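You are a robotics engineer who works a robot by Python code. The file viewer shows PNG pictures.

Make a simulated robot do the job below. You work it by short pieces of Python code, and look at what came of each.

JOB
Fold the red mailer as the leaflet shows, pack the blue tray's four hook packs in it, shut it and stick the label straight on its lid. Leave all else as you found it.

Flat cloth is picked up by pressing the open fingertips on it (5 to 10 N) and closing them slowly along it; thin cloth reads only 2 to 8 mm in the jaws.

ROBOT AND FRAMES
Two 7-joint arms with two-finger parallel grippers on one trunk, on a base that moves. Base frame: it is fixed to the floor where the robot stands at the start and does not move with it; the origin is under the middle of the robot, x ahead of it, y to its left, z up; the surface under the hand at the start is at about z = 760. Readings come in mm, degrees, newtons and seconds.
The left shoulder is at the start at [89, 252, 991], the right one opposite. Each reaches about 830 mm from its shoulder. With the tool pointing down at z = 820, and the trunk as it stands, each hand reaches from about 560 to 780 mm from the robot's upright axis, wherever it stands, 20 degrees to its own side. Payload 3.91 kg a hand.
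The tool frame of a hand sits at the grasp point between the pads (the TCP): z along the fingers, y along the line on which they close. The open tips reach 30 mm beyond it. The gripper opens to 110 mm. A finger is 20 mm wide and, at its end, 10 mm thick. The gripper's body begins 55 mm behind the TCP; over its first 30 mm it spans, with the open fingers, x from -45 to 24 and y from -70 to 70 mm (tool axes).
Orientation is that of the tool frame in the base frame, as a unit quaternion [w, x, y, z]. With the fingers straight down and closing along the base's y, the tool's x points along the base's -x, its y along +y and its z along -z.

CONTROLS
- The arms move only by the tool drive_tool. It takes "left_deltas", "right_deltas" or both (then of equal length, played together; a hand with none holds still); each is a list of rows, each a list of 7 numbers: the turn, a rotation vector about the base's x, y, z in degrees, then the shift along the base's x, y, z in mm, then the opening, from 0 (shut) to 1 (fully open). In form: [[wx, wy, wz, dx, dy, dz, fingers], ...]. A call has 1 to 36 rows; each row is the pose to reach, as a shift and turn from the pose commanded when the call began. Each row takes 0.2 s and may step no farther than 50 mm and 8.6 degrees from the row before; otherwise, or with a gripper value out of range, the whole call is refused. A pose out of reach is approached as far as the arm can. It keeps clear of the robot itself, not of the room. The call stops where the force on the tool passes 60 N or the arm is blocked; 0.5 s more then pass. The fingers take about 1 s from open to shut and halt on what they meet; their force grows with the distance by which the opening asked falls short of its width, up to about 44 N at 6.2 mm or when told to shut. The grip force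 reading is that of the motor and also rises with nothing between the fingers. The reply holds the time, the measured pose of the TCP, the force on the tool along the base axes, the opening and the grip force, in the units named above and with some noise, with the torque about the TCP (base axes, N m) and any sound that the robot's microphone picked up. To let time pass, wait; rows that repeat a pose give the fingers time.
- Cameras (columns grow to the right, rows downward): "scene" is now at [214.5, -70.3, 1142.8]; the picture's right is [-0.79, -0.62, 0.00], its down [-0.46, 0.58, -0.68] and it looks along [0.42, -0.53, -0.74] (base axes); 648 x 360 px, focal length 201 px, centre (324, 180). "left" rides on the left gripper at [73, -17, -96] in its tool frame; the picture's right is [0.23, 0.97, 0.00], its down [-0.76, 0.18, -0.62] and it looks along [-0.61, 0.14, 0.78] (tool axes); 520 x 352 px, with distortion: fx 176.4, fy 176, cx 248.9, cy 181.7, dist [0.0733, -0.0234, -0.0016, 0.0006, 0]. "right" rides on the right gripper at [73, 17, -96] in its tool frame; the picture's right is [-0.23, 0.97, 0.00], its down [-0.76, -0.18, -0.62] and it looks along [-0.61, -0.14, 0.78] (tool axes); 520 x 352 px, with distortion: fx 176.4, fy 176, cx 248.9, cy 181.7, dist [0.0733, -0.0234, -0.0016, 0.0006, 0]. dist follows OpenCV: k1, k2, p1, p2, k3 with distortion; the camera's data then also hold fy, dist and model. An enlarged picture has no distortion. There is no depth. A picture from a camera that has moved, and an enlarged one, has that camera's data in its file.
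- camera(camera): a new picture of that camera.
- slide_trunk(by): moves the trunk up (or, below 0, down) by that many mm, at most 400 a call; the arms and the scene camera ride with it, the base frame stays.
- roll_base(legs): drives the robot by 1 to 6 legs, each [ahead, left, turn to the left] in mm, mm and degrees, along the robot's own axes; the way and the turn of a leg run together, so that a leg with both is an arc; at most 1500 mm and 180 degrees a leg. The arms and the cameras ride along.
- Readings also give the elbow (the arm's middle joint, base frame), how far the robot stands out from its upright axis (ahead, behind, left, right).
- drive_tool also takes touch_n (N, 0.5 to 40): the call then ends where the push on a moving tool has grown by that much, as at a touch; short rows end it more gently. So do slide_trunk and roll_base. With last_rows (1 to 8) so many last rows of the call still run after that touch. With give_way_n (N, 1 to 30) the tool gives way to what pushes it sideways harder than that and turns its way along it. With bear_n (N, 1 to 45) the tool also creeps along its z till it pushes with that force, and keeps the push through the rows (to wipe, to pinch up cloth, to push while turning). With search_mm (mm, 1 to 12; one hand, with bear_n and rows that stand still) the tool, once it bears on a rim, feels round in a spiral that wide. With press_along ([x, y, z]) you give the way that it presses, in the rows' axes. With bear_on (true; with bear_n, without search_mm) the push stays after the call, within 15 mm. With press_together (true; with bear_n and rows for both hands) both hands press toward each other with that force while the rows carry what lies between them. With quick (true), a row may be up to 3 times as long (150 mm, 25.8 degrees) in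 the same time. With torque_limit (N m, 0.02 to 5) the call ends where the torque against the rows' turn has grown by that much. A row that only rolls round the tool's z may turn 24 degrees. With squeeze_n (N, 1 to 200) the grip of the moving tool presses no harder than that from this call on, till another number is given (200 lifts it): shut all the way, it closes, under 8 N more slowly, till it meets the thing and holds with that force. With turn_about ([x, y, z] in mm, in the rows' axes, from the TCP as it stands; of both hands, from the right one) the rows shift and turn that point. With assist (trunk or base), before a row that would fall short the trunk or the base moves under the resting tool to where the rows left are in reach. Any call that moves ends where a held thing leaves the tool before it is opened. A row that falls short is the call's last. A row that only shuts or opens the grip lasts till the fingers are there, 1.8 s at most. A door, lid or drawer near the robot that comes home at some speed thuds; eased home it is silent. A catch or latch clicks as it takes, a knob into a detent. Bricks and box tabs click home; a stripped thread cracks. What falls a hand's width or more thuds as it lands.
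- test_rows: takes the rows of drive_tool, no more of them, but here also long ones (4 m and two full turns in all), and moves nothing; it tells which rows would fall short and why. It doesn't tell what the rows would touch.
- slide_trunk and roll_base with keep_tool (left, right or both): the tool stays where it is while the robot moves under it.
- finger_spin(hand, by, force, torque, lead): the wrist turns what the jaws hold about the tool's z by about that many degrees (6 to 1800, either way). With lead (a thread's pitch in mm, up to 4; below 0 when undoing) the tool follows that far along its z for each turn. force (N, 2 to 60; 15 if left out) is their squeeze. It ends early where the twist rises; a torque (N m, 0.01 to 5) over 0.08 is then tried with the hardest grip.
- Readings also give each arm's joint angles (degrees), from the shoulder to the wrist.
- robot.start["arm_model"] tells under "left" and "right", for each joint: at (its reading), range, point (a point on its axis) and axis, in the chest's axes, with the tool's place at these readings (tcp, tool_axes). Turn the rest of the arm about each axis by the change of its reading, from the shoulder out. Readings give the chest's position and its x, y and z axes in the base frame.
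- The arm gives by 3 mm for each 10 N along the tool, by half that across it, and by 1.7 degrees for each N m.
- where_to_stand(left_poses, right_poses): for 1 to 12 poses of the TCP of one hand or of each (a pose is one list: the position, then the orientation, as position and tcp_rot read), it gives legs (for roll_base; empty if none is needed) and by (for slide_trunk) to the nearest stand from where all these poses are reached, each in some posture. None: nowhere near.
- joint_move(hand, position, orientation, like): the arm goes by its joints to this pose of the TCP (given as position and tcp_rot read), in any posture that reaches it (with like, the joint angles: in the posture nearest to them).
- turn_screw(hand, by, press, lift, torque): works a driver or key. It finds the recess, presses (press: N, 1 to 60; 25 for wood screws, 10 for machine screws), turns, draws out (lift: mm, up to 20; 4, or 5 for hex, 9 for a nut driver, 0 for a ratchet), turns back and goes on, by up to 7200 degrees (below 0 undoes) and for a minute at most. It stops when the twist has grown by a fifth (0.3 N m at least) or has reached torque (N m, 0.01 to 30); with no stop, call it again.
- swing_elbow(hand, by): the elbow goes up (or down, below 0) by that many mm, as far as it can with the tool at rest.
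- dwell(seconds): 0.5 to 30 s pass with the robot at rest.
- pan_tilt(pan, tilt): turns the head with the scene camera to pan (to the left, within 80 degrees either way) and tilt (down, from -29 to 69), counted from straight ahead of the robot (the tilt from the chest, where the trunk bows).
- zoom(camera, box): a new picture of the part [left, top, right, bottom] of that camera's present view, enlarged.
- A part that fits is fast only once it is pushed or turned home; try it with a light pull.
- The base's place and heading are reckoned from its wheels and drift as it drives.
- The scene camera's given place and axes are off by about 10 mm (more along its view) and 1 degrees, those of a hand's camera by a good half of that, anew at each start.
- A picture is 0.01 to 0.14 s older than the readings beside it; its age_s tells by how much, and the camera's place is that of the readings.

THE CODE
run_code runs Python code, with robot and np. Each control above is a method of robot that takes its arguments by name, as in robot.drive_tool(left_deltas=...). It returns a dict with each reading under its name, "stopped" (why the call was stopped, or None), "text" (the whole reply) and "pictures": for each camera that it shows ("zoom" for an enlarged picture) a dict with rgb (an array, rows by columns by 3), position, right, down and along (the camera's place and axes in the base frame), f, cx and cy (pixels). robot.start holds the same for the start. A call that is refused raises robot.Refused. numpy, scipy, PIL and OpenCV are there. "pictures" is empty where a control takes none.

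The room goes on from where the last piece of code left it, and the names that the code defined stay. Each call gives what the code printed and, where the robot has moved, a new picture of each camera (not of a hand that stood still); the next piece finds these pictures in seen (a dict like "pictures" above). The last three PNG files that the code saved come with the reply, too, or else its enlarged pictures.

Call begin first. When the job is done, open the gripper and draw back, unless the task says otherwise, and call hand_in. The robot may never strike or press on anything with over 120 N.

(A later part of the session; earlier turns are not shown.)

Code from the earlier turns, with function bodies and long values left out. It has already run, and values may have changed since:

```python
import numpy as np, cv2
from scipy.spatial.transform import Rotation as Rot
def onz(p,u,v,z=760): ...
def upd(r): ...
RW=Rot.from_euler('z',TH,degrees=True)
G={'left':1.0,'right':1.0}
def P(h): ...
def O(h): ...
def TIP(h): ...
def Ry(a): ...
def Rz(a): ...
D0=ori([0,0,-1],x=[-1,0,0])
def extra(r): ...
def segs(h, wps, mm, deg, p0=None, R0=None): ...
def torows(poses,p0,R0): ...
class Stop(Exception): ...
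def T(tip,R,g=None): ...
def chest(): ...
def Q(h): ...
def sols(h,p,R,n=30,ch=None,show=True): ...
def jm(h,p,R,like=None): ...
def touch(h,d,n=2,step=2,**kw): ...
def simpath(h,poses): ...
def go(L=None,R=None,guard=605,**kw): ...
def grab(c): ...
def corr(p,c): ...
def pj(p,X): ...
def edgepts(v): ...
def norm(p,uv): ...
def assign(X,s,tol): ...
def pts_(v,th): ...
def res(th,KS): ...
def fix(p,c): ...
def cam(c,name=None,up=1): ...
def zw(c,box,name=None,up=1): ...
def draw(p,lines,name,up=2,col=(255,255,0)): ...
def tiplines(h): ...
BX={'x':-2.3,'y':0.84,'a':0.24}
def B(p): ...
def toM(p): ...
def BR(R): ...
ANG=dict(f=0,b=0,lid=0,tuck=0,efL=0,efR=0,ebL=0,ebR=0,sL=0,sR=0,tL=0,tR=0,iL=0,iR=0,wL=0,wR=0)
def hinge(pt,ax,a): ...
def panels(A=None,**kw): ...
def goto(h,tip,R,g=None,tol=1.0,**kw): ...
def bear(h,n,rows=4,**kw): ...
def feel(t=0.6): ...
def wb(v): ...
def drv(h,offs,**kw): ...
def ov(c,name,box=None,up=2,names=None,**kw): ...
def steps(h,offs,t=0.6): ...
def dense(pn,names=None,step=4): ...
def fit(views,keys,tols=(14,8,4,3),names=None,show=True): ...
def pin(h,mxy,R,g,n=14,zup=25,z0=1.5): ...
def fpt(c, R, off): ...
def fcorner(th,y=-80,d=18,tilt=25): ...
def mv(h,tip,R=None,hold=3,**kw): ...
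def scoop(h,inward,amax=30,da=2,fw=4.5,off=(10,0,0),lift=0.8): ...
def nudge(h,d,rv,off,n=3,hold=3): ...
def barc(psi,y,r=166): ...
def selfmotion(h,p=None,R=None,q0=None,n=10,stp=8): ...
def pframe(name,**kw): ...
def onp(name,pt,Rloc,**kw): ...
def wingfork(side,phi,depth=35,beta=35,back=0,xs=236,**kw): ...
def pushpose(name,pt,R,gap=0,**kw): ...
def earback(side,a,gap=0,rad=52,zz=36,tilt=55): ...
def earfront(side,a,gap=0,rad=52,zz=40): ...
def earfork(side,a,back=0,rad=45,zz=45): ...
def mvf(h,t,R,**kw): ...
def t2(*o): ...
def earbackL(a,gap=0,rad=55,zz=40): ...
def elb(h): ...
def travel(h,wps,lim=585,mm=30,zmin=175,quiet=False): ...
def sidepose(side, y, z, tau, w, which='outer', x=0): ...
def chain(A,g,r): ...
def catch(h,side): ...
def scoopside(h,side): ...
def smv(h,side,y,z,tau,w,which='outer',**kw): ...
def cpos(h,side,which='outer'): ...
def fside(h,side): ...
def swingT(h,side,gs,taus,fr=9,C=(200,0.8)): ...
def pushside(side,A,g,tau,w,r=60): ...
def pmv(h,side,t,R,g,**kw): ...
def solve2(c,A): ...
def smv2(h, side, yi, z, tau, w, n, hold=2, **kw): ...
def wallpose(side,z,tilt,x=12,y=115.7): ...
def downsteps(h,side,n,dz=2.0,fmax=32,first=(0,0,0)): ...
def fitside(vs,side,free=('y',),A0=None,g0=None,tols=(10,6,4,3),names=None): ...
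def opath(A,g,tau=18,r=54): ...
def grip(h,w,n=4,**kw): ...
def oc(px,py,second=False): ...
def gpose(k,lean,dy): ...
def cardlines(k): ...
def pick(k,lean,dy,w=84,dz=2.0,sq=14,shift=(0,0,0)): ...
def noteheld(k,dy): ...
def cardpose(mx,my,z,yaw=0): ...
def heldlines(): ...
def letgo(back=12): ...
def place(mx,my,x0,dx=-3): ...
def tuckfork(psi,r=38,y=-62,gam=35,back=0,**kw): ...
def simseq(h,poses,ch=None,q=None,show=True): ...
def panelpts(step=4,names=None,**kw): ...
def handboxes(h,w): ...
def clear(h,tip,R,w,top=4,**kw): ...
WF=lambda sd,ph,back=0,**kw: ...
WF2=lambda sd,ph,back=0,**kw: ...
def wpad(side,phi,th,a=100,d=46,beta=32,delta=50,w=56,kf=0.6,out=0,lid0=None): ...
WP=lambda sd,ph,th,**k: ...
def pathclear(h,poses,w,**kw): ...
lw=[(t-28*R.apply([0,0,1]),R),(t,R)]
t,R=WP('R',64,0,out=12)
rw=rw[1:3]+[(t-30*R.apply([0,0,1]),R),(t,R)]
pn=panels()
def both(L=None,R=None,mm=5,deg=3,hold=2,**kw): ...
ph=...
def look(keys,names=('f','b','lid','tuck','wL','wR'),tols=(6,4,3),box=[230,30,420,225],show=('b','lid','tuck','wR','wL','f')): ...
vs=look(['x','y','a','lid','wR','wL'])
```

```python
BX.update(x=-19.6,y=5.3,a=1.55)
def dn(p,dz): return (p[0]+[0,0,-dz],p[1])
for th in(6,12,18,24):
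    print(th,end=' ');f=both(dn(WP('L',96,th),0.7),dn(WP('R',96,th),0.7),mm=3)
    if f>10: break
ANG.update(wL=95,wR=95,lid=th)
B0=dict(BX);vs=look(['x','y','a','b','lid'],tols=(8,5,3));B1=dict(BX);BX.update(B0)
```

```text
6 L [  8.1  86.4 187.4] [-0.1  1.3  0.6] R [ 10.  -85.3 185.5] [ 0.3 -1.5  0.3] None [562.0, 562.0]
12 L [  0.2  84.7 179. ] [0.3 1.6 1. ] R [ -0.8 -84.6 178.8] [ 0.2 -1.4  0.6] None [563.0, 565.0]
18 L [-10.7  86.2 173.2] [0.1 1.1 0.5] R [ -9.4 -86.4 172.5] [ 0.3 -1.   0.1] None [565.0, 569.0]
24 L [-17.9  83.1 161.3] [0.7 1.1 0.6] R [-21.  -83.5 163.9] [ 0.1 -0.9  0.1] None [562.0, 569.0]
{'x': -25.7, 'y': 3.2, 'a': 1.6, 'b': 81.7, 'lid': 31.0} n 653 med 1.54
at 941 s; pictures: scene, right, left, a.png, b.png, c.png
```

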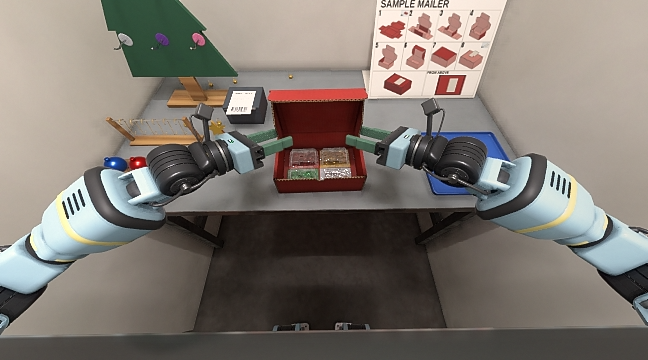

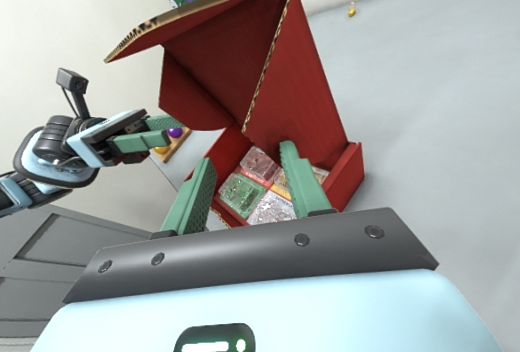

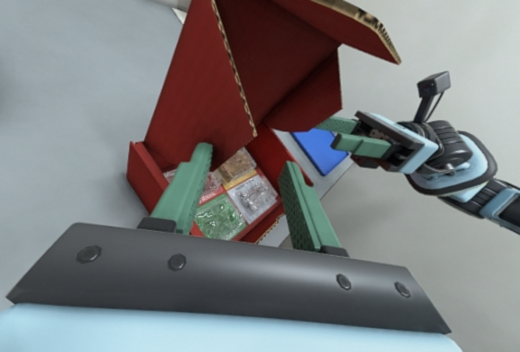

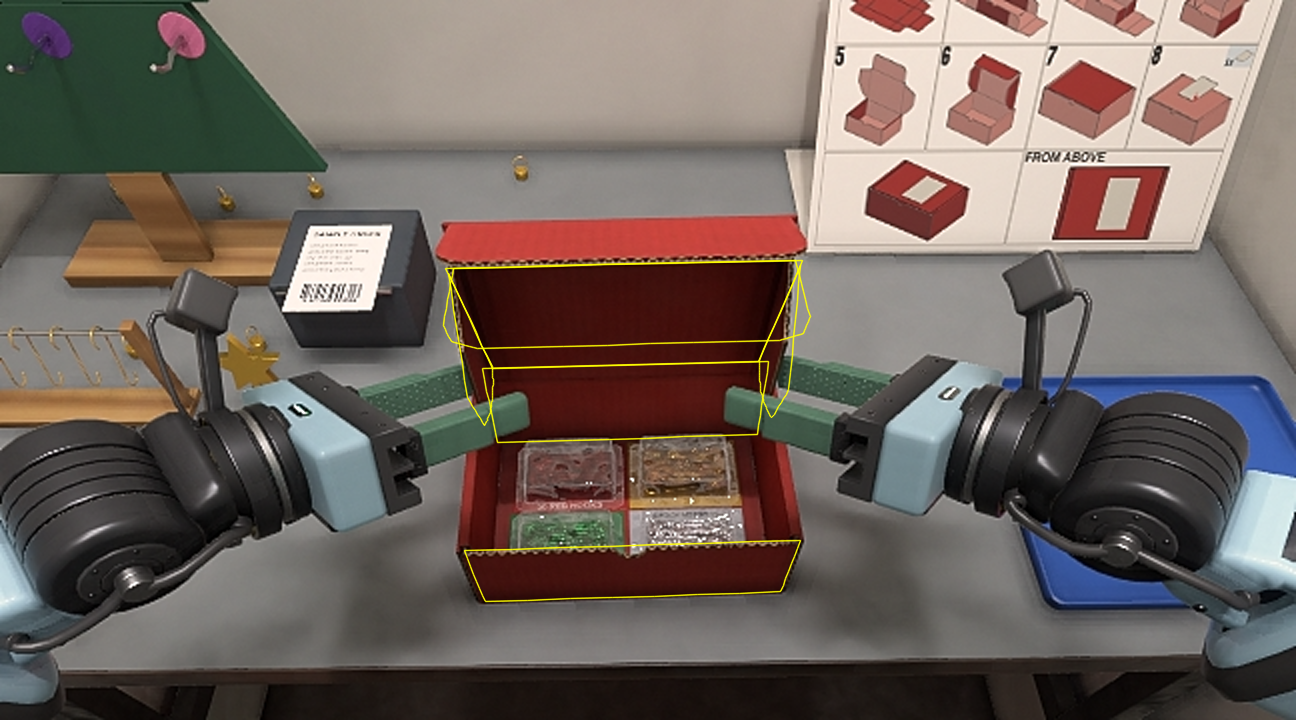

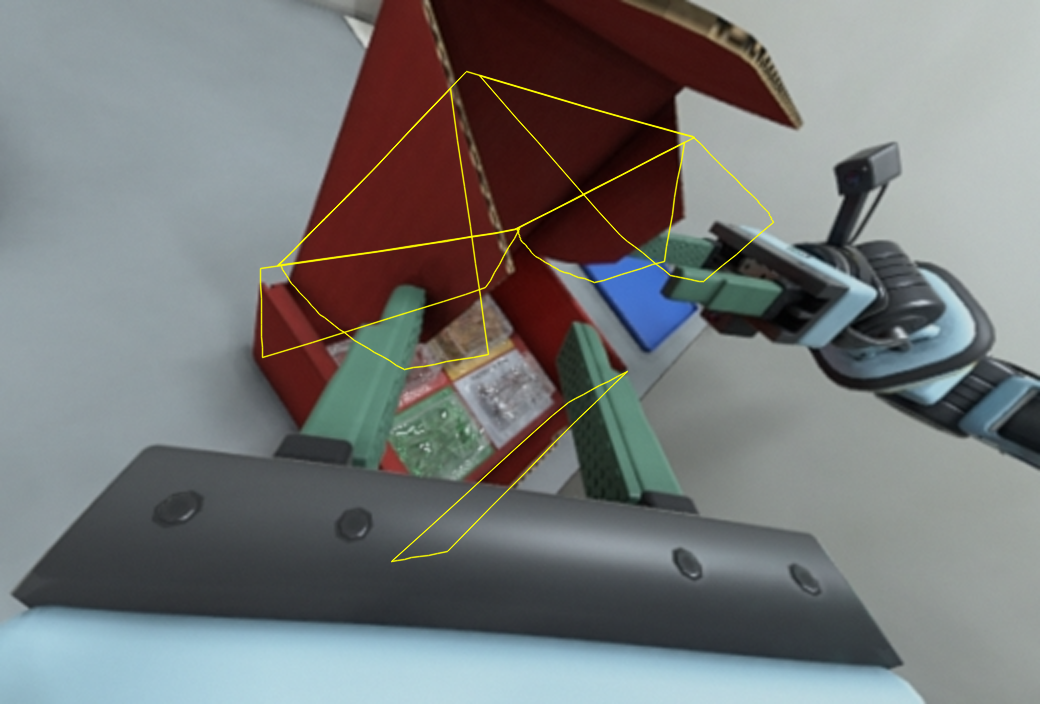

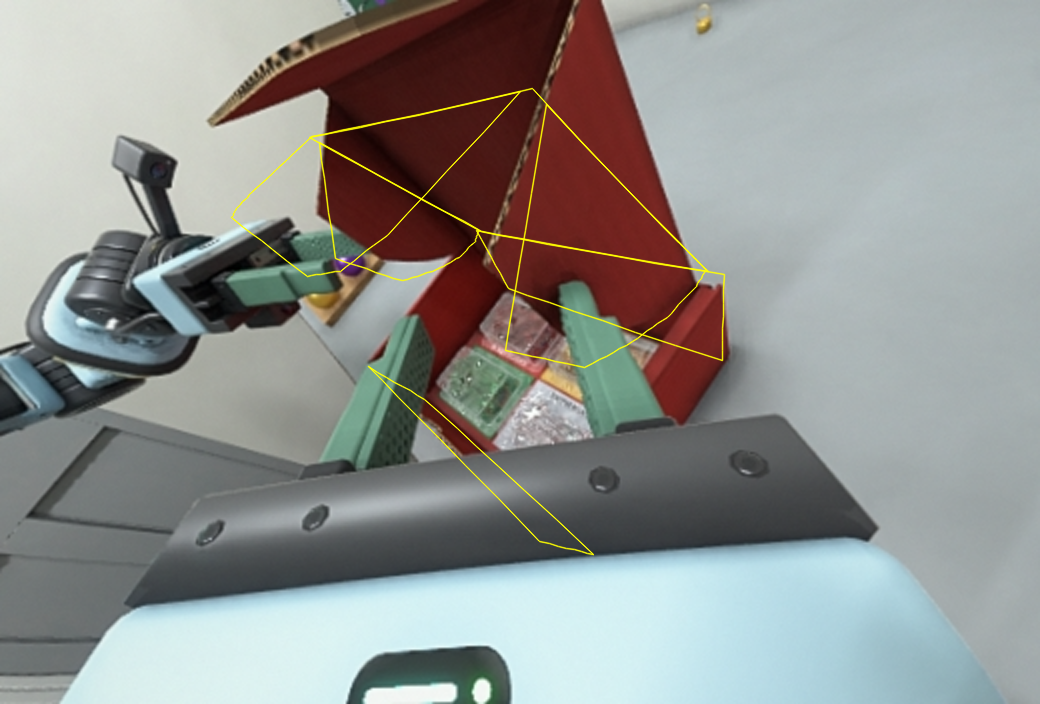

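```python
for th in(16,8,1):
    print(th,end=' ');f=both(WP('L',95,th),WP('R',95,th),mm=4)
for ph in(80,66):
    print(ph,end=' ');f=both(WP('L',ph,1),WP('R',ph,1),mm=4)
both(WP('L',64,1,out=10),WP('R',64,1,out=10))
ANG.update(wL=66,wR=66,lid=1,b=88.5,tuck=64);BX.update(x=-23)
vs=look(['x','y','a','b','lid','wL','wR','tuck'],tols=(8,5,3))
```

```text
16 L [ 12.5  87.9 184.8] [ 0.5  0.8 -0.5] R [ 15.1 -87.4 185.3] [-0.3 -0.6 -0.6] None [562.0, 561.0]
8 L [ 28.7  85.6 192.2] [-0.3  0.8 -0.5] R [ 27.3 -86.6 191.5] [-0.4 -0.5 -0.8] None [553.0, 554.0]
1 L [ 42.6  85.6 197.2] [-0.1  1.1 -0.3] R [ 41.7 -84.2 199.3] [-0.5 -1.3 -0.6] None [547.0, 546.0]
80 L [ 40.6  99.4 199.7] [0.5 1.  0.1] R [ 42.9 -99.  197.4] [-0.5 -0.3  0.1] None [556.0, 553.0]
66 L [ 46.3 106.4 196.8] [-0.3  0.4  0. ] R [  45.7 -109.2  198.4] [-0.1 -0.3 -0. ] None [558.0, 556.0]
L [ 51.2 120.8 197.9] [ 0.4 -0.1  0. ] R [  52.3 -119.1  196.7] [ 0.3 -0.   0.4] None [562.0, 558.0]
{'x': -32.5, 'y': 5.7, 'a': 1.7, 'b': 82.5, 'lid': 4.9, 'wL': 67.1, 'wR': 64.6, 'tuck': 64.9} n 372 med 0.44
at 950 s; pictures: scene, right, left, a.png, b.png, c.png
```

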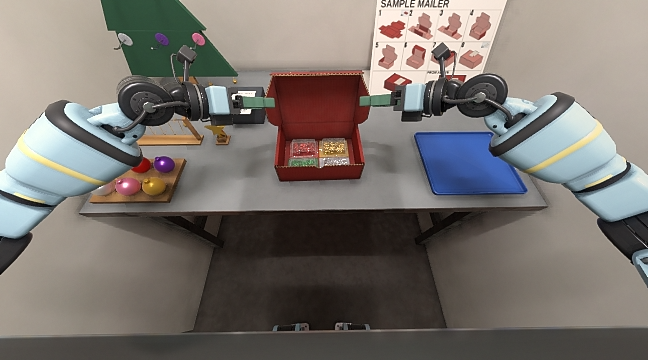

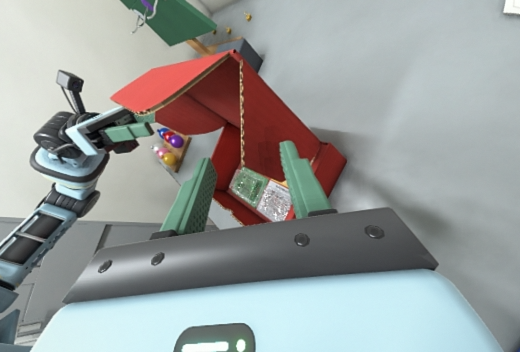

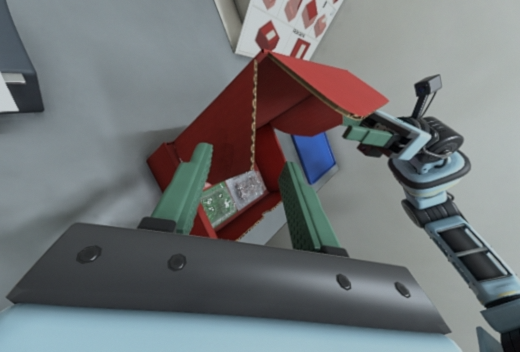

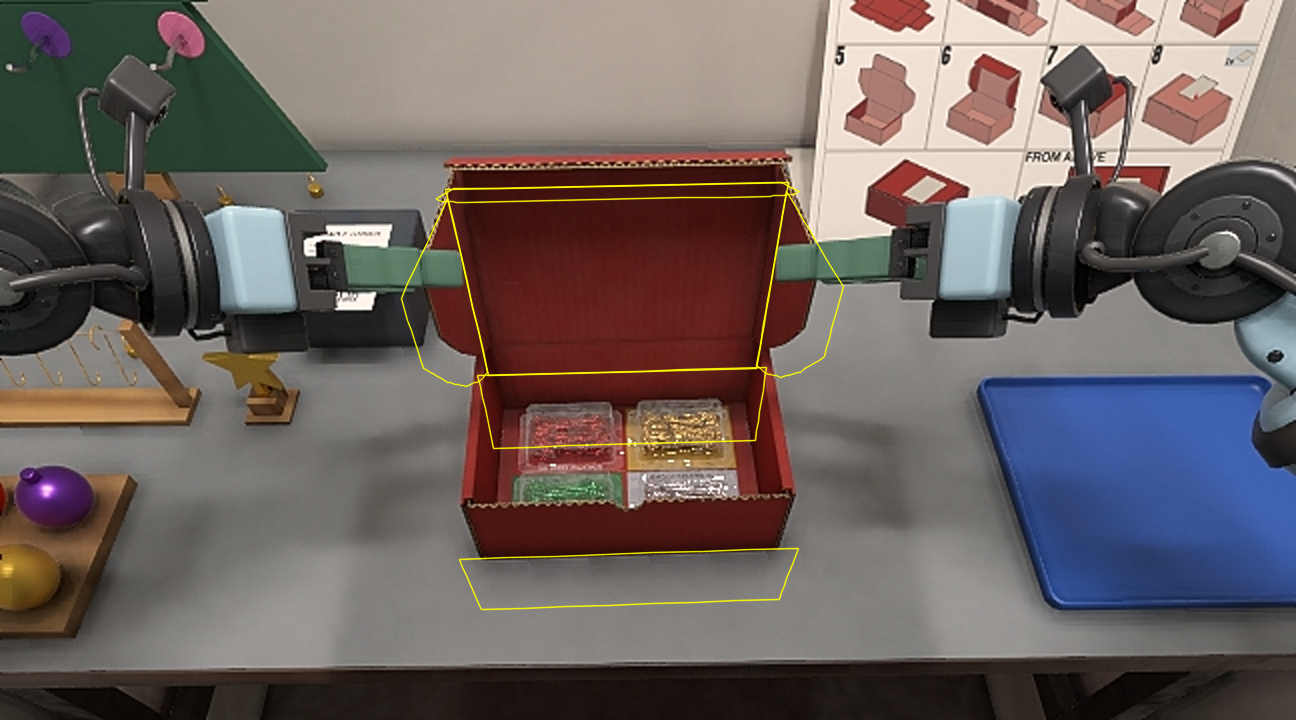

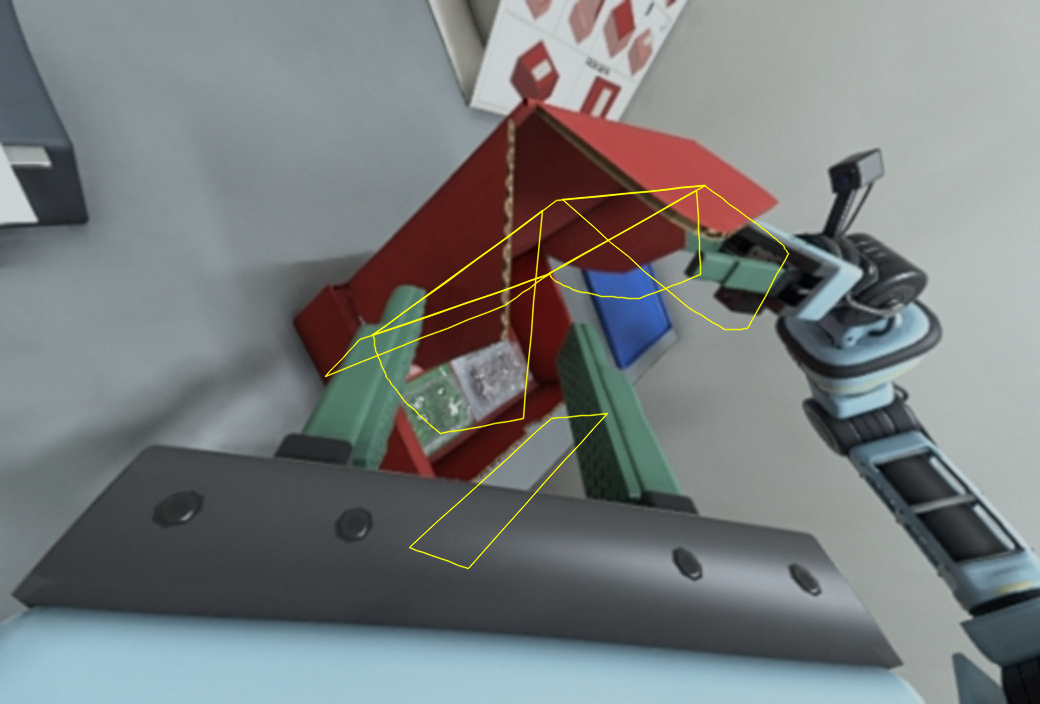

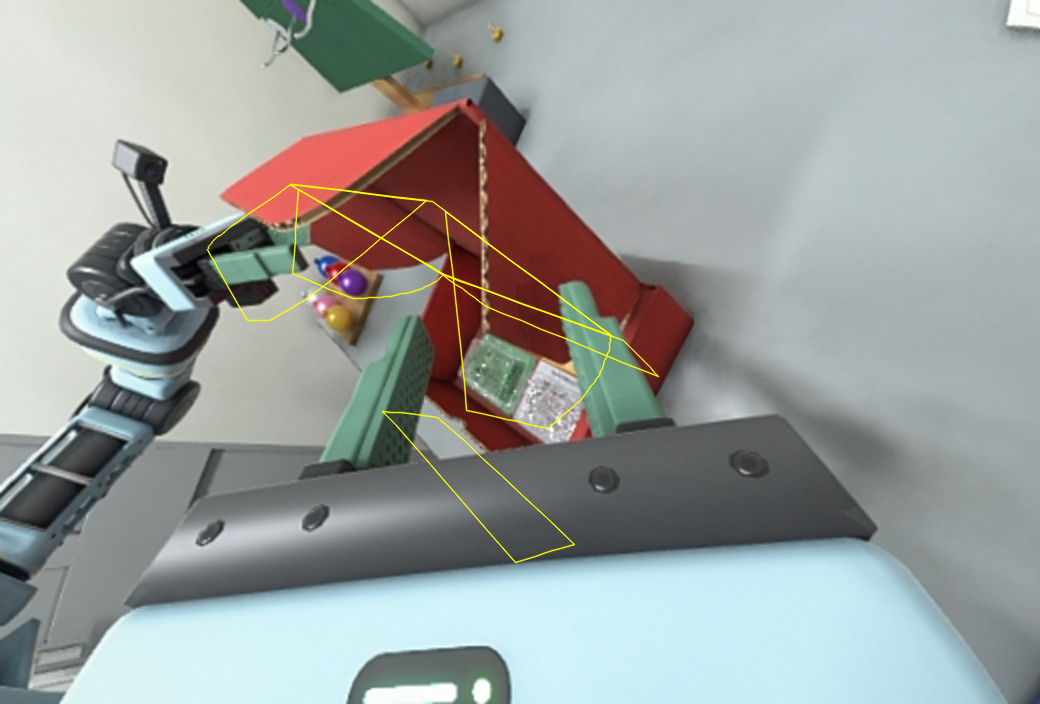

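```python
p=zw('scene',[230,30,420,225])
a_=onz(p,482/2,556/2,0);b_=onz(p,779/2,546/2,0);print(a_,b_)
BX.update(x=(a_[0]+b_[0])/2+80,y=6,a=1.7);ANG.update(b=88,lid=-2,wL=74,wR=72,tuck=64)
vs=look(['x','y','a','b','lid','wL','wR','tuck'],tols=(10,6,4,3))
```

```text
[-67.3 121.9   0. ] [ -60.1 -117.8    0. ]
{'x': 13.3, 'y': 4.7, 'a': 1.8, 'b': 89.0, 'lid': -0.2, 'wL': 72.8, 'wR': 77.5, 'tuck': 50.4} n 997 med 0.65
at 950 s; pictures: a.png, b.png, c.png
```

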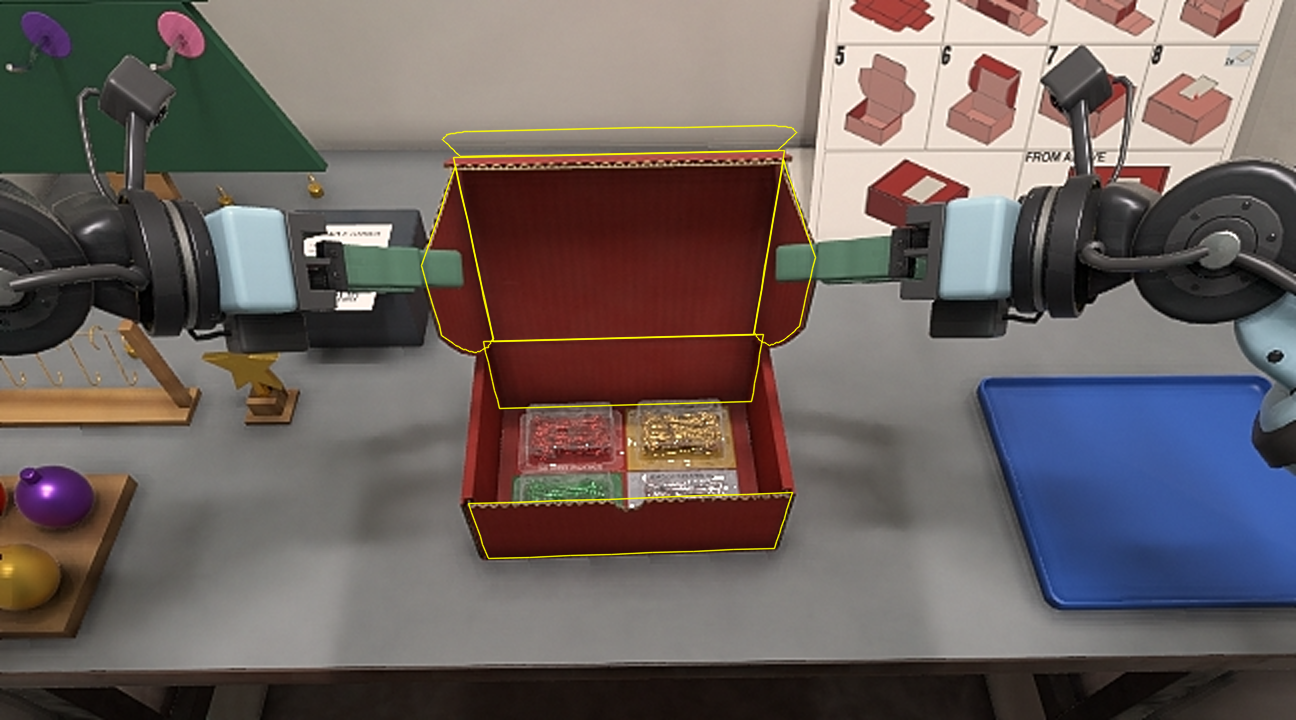

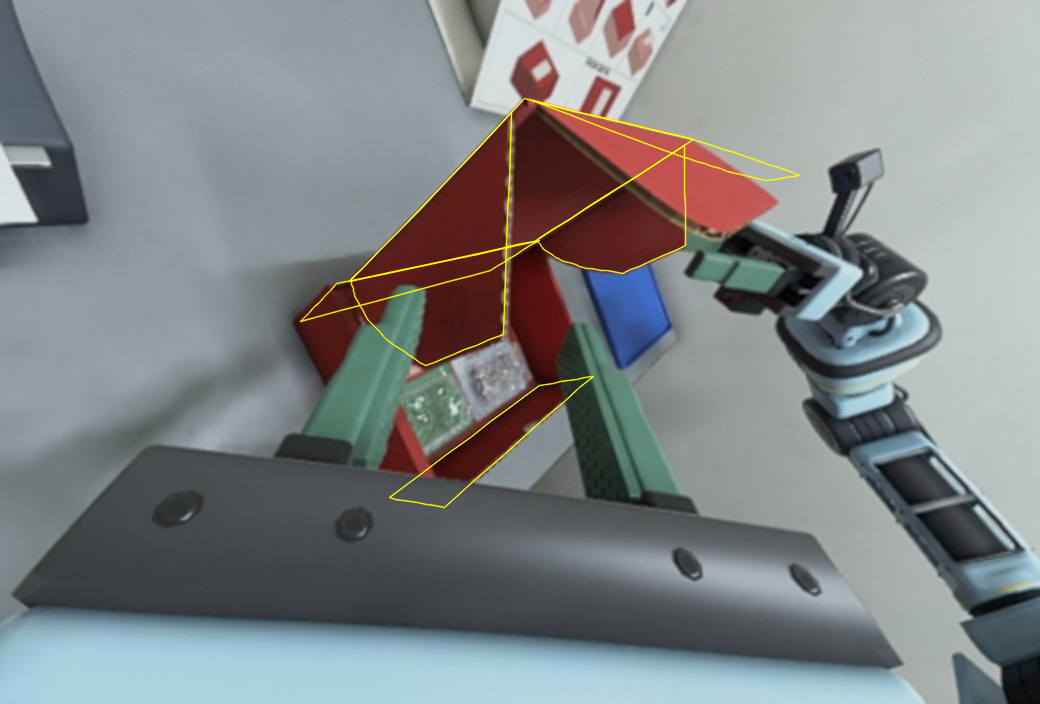

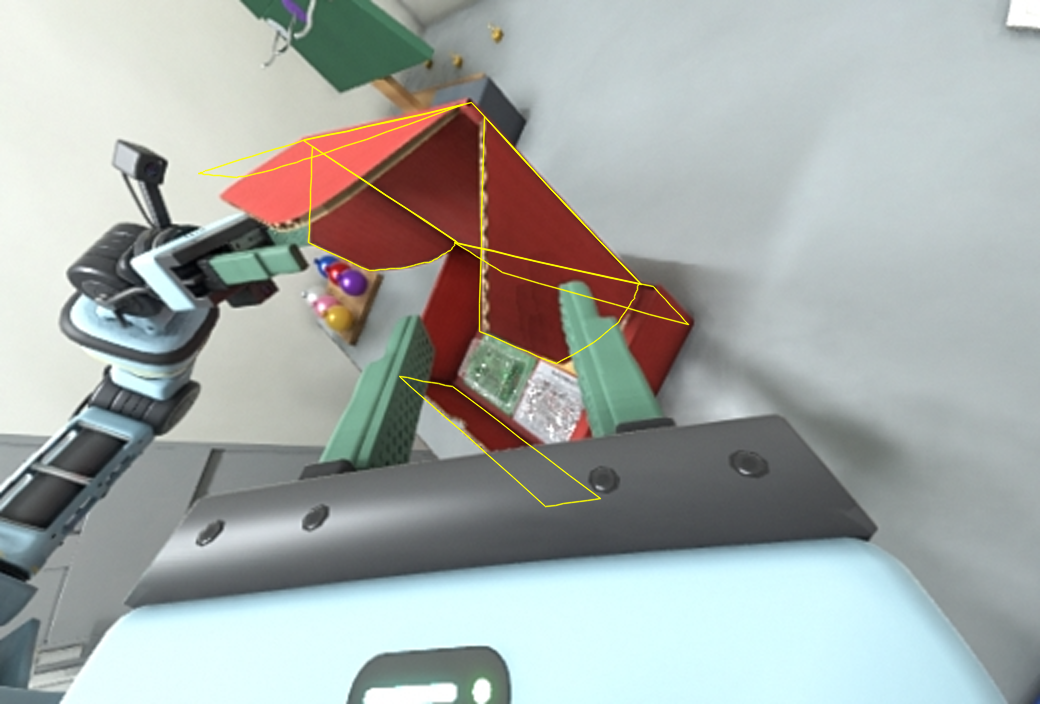

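```python
ANG.update(tuck=64,b=89,lid=0);BX.update(x=13.3,y=5.0,a=1.75);A0=dict(ANG);B0=dict(BX)
def WQ(sd,ph,th,sl=0,**k):
    f=1-sl/110.;return wpad(sd,ph,th,a=110*f,d=21*f,w=50,beta=34,kf=0.5,**k)+(50/110,)
for ph,th,sl in((74,0,0),(99,0,0),(99,20,6),(99,42,12)): print(ph,th,clear('left',*WQ('L',ph,th,sl)[:2],50,top=4,wL=ph,lid=th))
simseq('left',[((99,th),WQ('L',99,th,th*.3)[:2]) for th in(0,20,42)])
both(WQ('L',73,0,out=12),WQ('R',76,0,out=12),mm=8)
for ph in(75,87,99):
    print(ph,end=' ');f=both(WQ('L',ph,0),WQ('R',ph,0),mm=3)
ANG.update(wL=96,wR=96)
vs=look(['y','lid','wL','wR'],tols=(6,4,3));A1=dict(ANG);B1=dict(BX);ANG.update(A0);BX.update(B0)
```

```text
74 0 [(-0.8, 'f-', 'wL'), (13.9, 'f-', 'lid'), (15.9, 'F-', 'wL'), (21.5, 'F+', 'wL')]
99 0 [(-0.0, 'f-', 'wL'), (8.9, 'f-', 'lid'), (9.2, 'f+', 'wL'), (10.0, 'F+', 'wL')]
99 20 [(-0.4, 'f-', 'wL'), (7.5, 'f-', 'lid'), (9.8, 'f+', 'wL'), (10.4, 'F+', 'wL')]
99 42 [(-0.6, 'f-', 'wL'), (5.5, 'F+', 'tuck'), (6.6, 'f-', 'lid'), (9.9, 'f+', 'wL')]
  (99, 0) q [  78.   41.  -53.   99. -104.   35.   15.] m 42 e 0 out 544 elb [-295.  458.  226.] wr [-65. 260. 282.]
  (99, 20) q [  69.   45.  -52.  108. -117.   25.   16.] m 36 e 0 out 546 elb [-330.  474.  204.] wr [-112.  259.  240.]
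  (99, 42) q [  59.   45.  -51.  110. -129.   13.   12.] m 34 e 0 out 549 elb [-366.  476.  175.] wr [-148.  258.  180.]
L [ 51.2 109.9 200.5] [0.2 0.  0. ] R [  48.6 -108.9  201.1] [-0.5 -0.1 -0.2] None [543.0, 541.0]
75 L [ 46.3  97.1 200.7] [0.4 1.4 0.3] R [ 48.  -98.7 199.8] [-0.2 -0.7  0.3] None [539.0, 536.0]
87 L [ 46.3  93.9 201. ] [ 0.   2.3 -0.2] R [ 45.2 -91.3 201.2] [-0.3 -2.3  0.3] None [537.0, 534.0]
99 L [ 46.8  91.4 201.8] [ 0.1  5.6 -1.3] R [ 44.9 -90.5 201.7] [ 0.4 -5.6  0.2] None [535.0, 534.0]
{'y': 7.3, 'lid': 1.0, 'wL': 94.8, 'wR': 91.1} n 1002 med 1.03
at 956 s; pictures: scene, right, left, a.png, b.png, c.png
```

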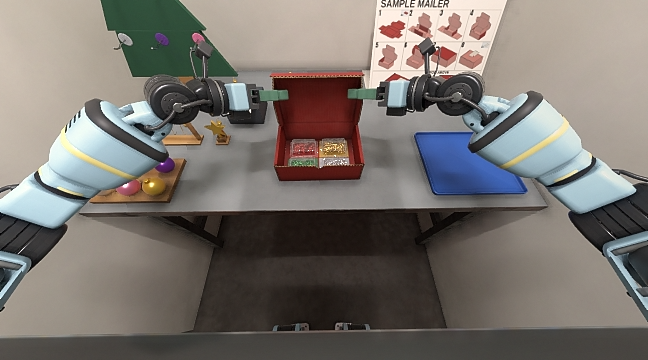

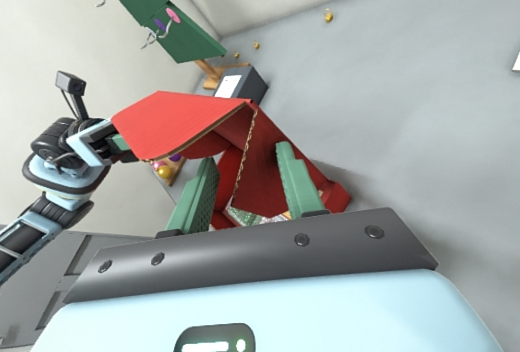

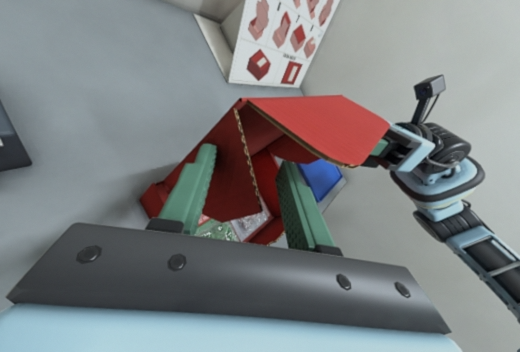

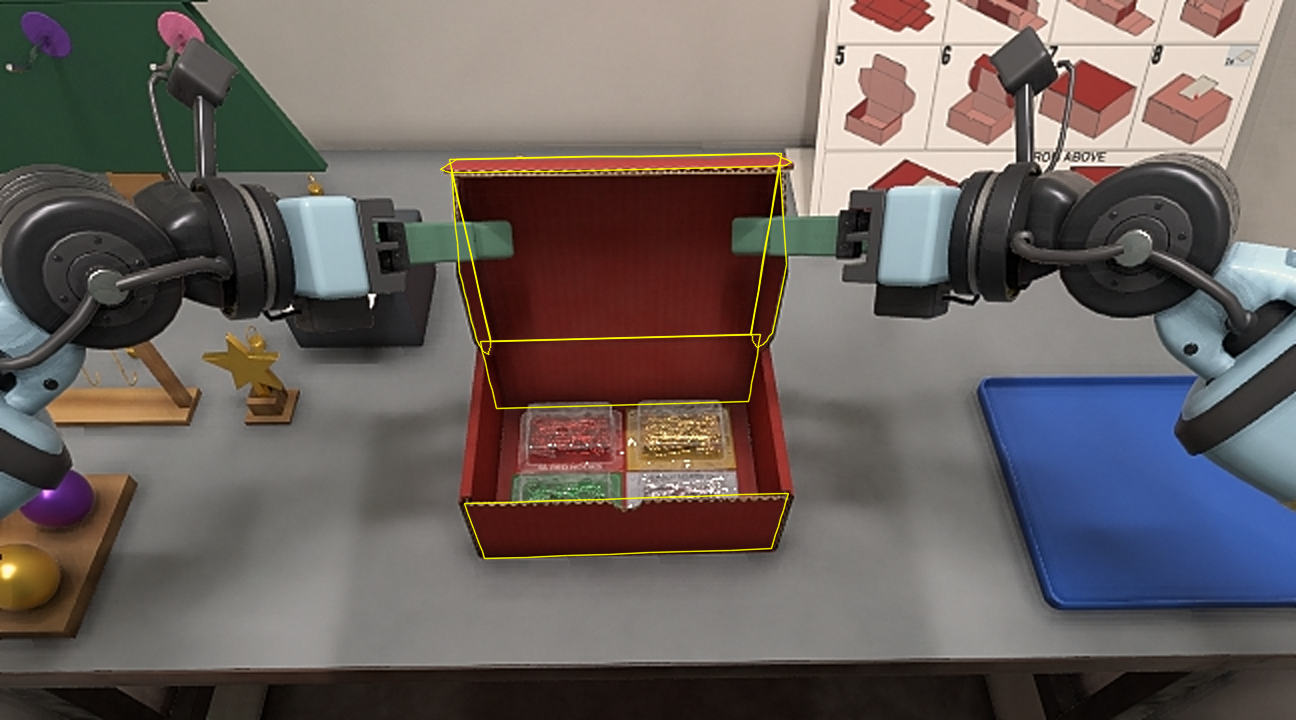

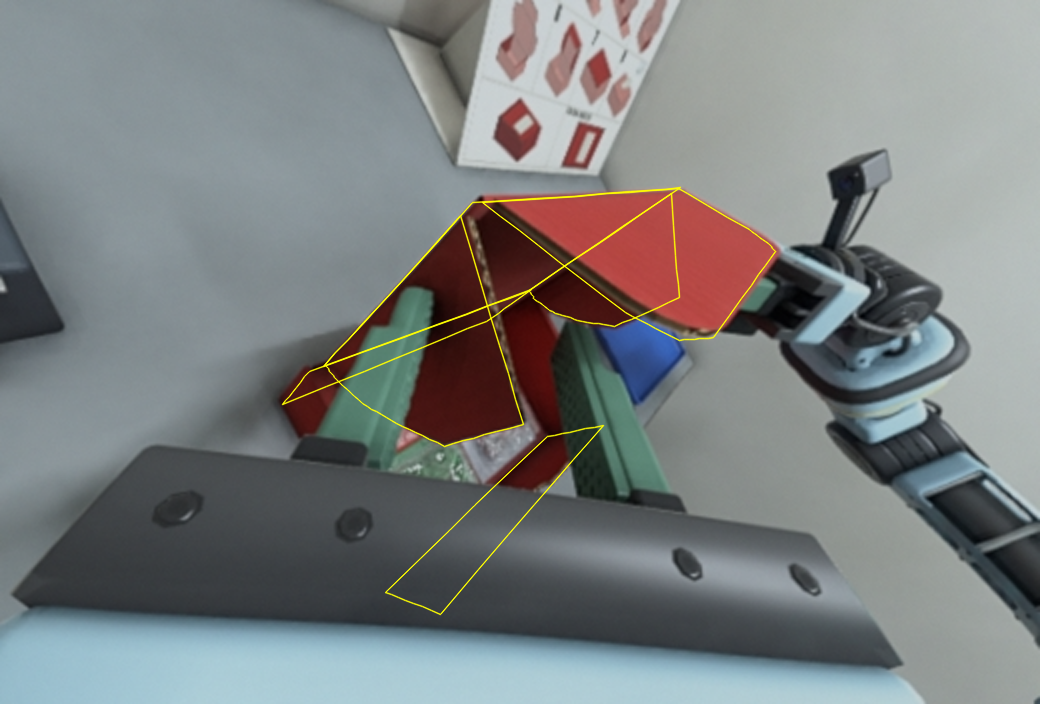

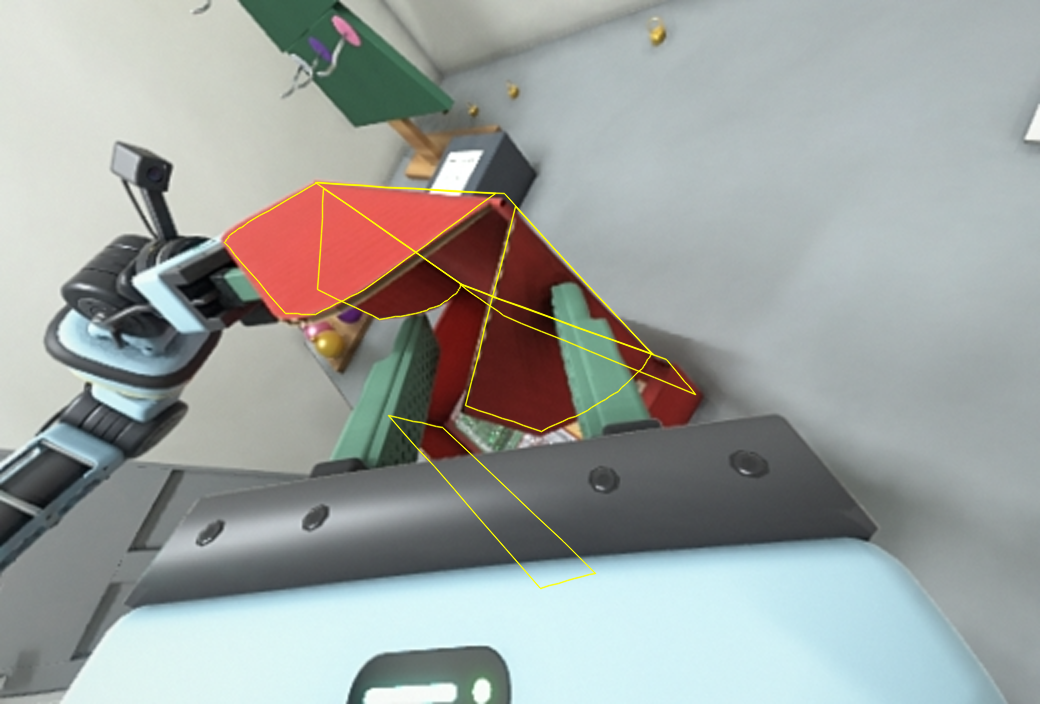

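```python
def WQ(sd,ph,th,sl=0,**k):
    f=1-sl/110.;return wpad(sd,ph,th,a=110*f,d=21*f,w=50,beta=34,kf=0.75,**k)+(50/110,)
simseq('left',[((99,th),WQ('L',99,th,th*.3)[:2]) for th in(20,45)])
for th in(4,9,15,21,27):
    sl=1.5+0.28*th;print(th,end=' ');f=both(WQ('L',100,th,sl),WQ('R',100,th,sl),mm=3,hold=2)
    if f>14: break
ANG.update(wL=95,wR=95,lid=th)
vs=look(['x','y','a','lid'],tols=(8,5,3));A1=dict(ANG);B1=dict(BX);ANG.update(A0);BX.update(B0)
```

```text
(99, 20) q [  67.   45.  -51.  108. -120.   22.   13.] m 36 e 0 out 545 elb [-337.  473.  195.] wr [-118.  259.  227.]
  (99, 45) q [  55.   44.  -53.  107. -133.    0.    2.] m 31 e 0 out 546 elb [-376.  472.  163.] wr [-155.  258.  140.]
4 L [ 38.4  87.9 198.6] [0.3 7.8 2.8] R [ 38.6 -90.7 199.4] [-0.8 -6.6  4. ] None [540.0, 538.0]
9 L [ 27.4  88.4 190.2] [-0.   3.5  1.4] R [ 27.9 -87.5 188.9] [ 0.1 -4.8  2.3] None [545.0, 542.0]
15 L [ 18.3  86.9 183.4] [-0.3  3.1  1.2] R [ 20.4 -87.4 181.9] [ 0.2 -3.5  1. ] None [547.0, 546.0]
21 L [  9.8  88.9 175.6] [0.2 1.6 0.7] R [  8.3 -87.5 176.7] [ 0.2 -1.7  0.5] None [548.0, 552.0]
27 L [ -0.2  88.  166.2] [0.3 1.  0.2] R [ -1.5 -89.2 168.6] [ 0.4 -1.1  0.5] None [551.0, 555.0]
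{'x': 4.4, 'y': 7.6, 'a': 0.5, 'lid': 22.5} n 527 med 1.25
at 963 s; pictures: scene, right, left, a.png, b.png, c.png
```

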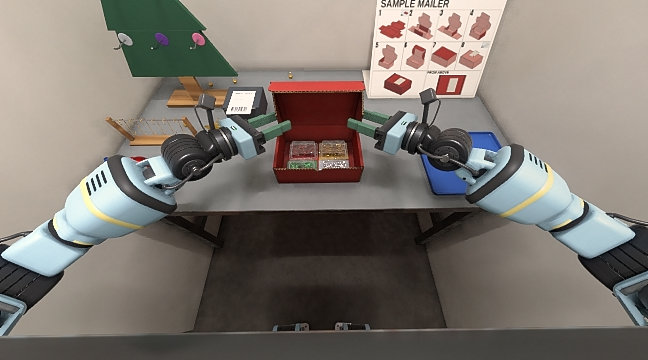

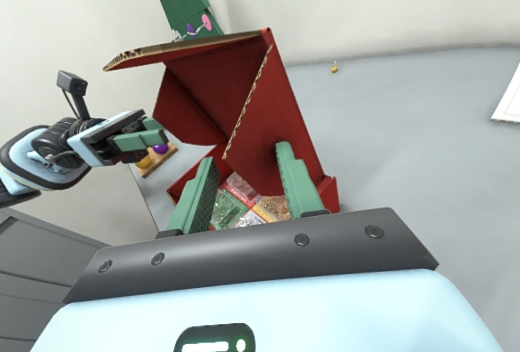

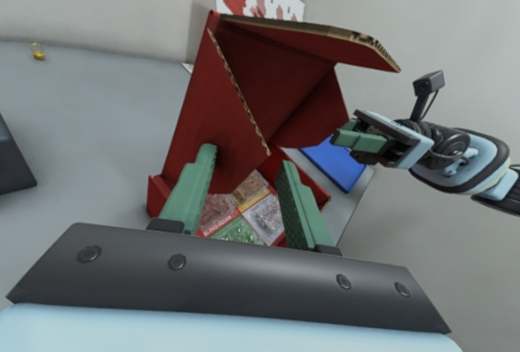

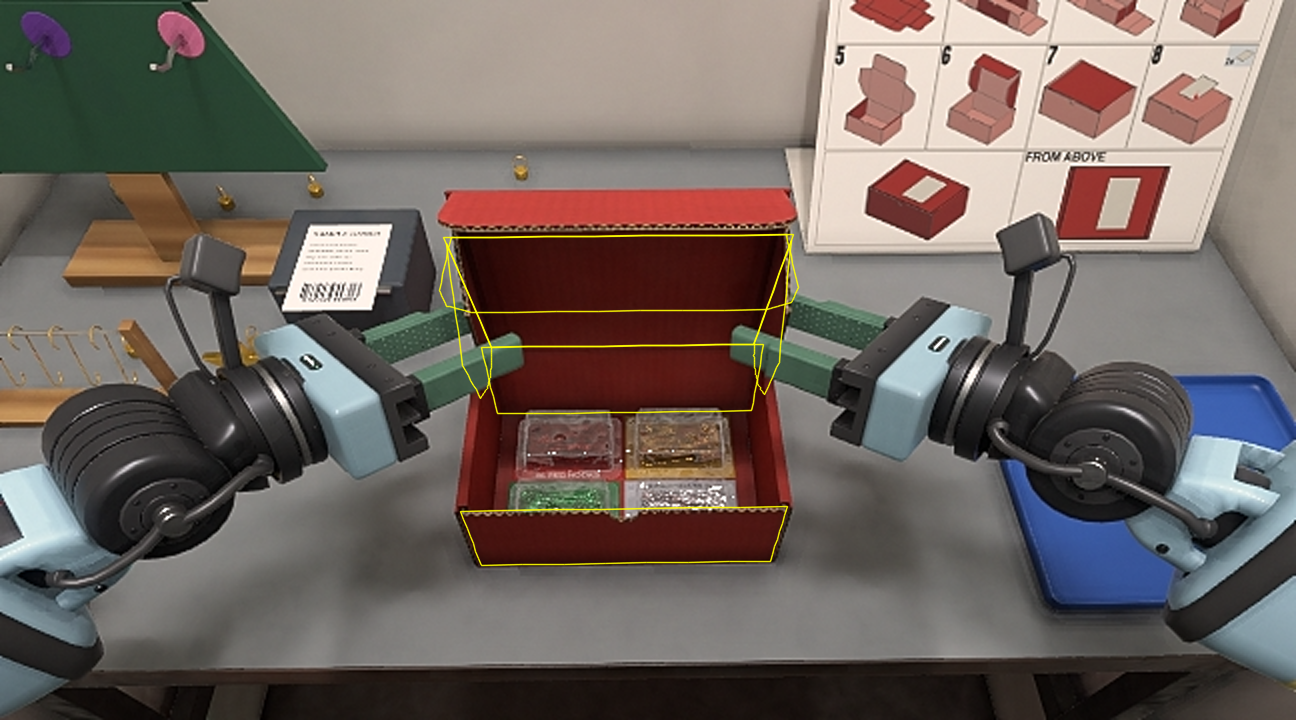

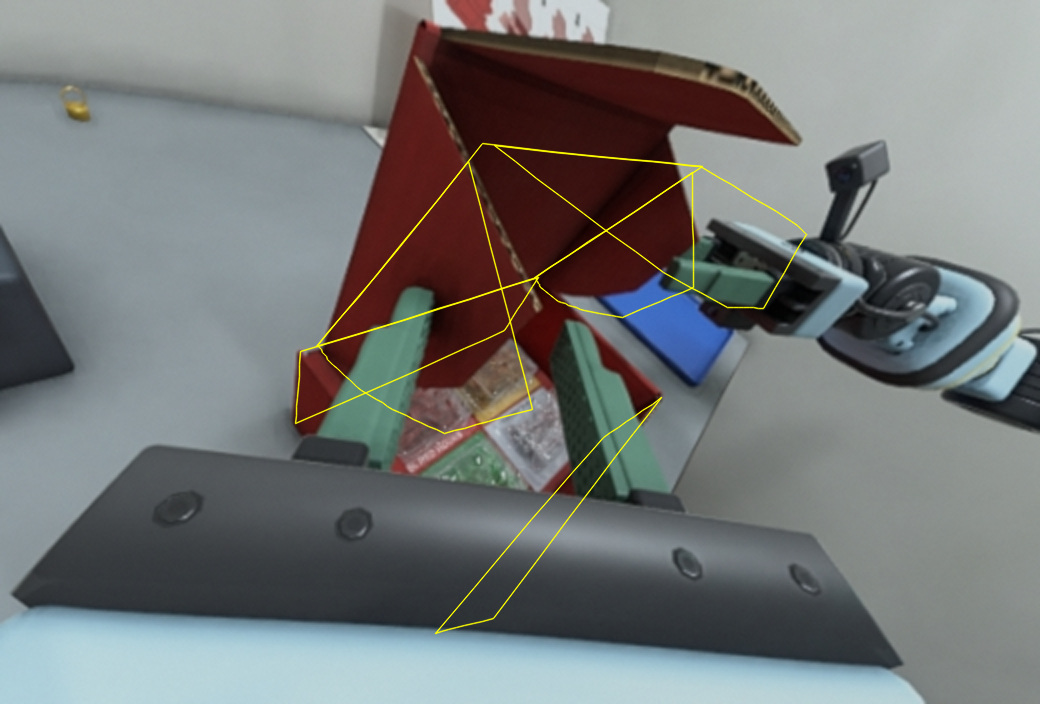

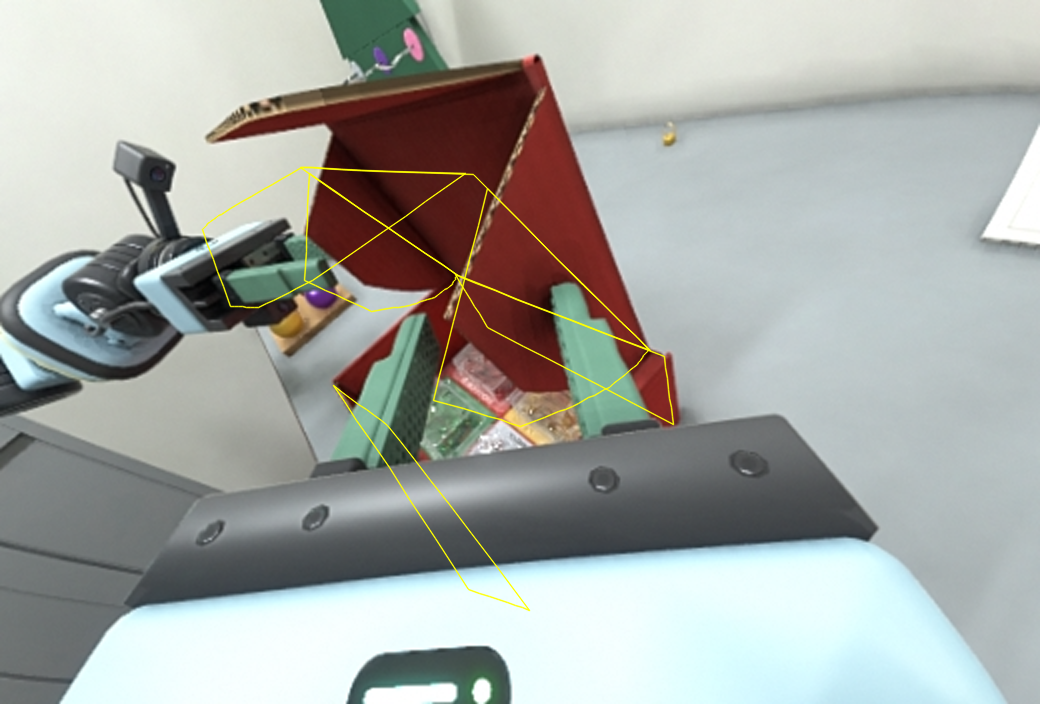

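```python
ANG.update(wL=94,wR=94,lid=10,b=90);BX.update(x=4.5,y=7.5,a=0.6)
vs=[zw('scene',[230,30,420,225]),cam('left'),cam('right')]
fit(vs,['x','y','a','b','lid','wL','wR'],names=['f','b','lid','tuck','wL','wR'],tols=(8,5,3))
for d_ in(6,8,8):
    both((TIP('left')+[0,d_,0],O('left')),(TIP('right')+[0,-d_,0],O('right')),mm=3)
ANG.update(wL=79,wR=79,lid=3)
vs=look(['x','y','a','lid','wL','wR'],tols=(8,5,3))
```

```text
{'x': 4.3, 'y': 5.6, 'a': 0.5, 'b': 90.7, 'lid': 7.4, 'wL': 96.1, 'wR': 93.8} n 1209 med 0.29
L [  5.5  92.7 167.3] [ 0.4  0.6 -0.3] R [ 10.  -96.5 167. ] [ 0.3 -0.2  0.1] None [556.0, 561.0]
L [  6.1 101.1 165.7] [-0.1  0.4  0.2] R [  11.8 -105.1  167.1] [ 0.1 -0.  -0. ] None [562.0, 566.0]
L [  7.6 109.6 166.6] [-0.1 -0.   0.4] R [  11.2 -111.2  167.5] [-0.1  0.2  0.3] None [569.0, 569.0]
{'x': 4.2, 'y': 7.6, 'a': 0.4, 'lid': 2.1, 'wL': 82.2, 'wR': 78.8} n 1207 med 0.7
at 967 s; pictures: scene, right, left, a.png, b.png, c.png
```

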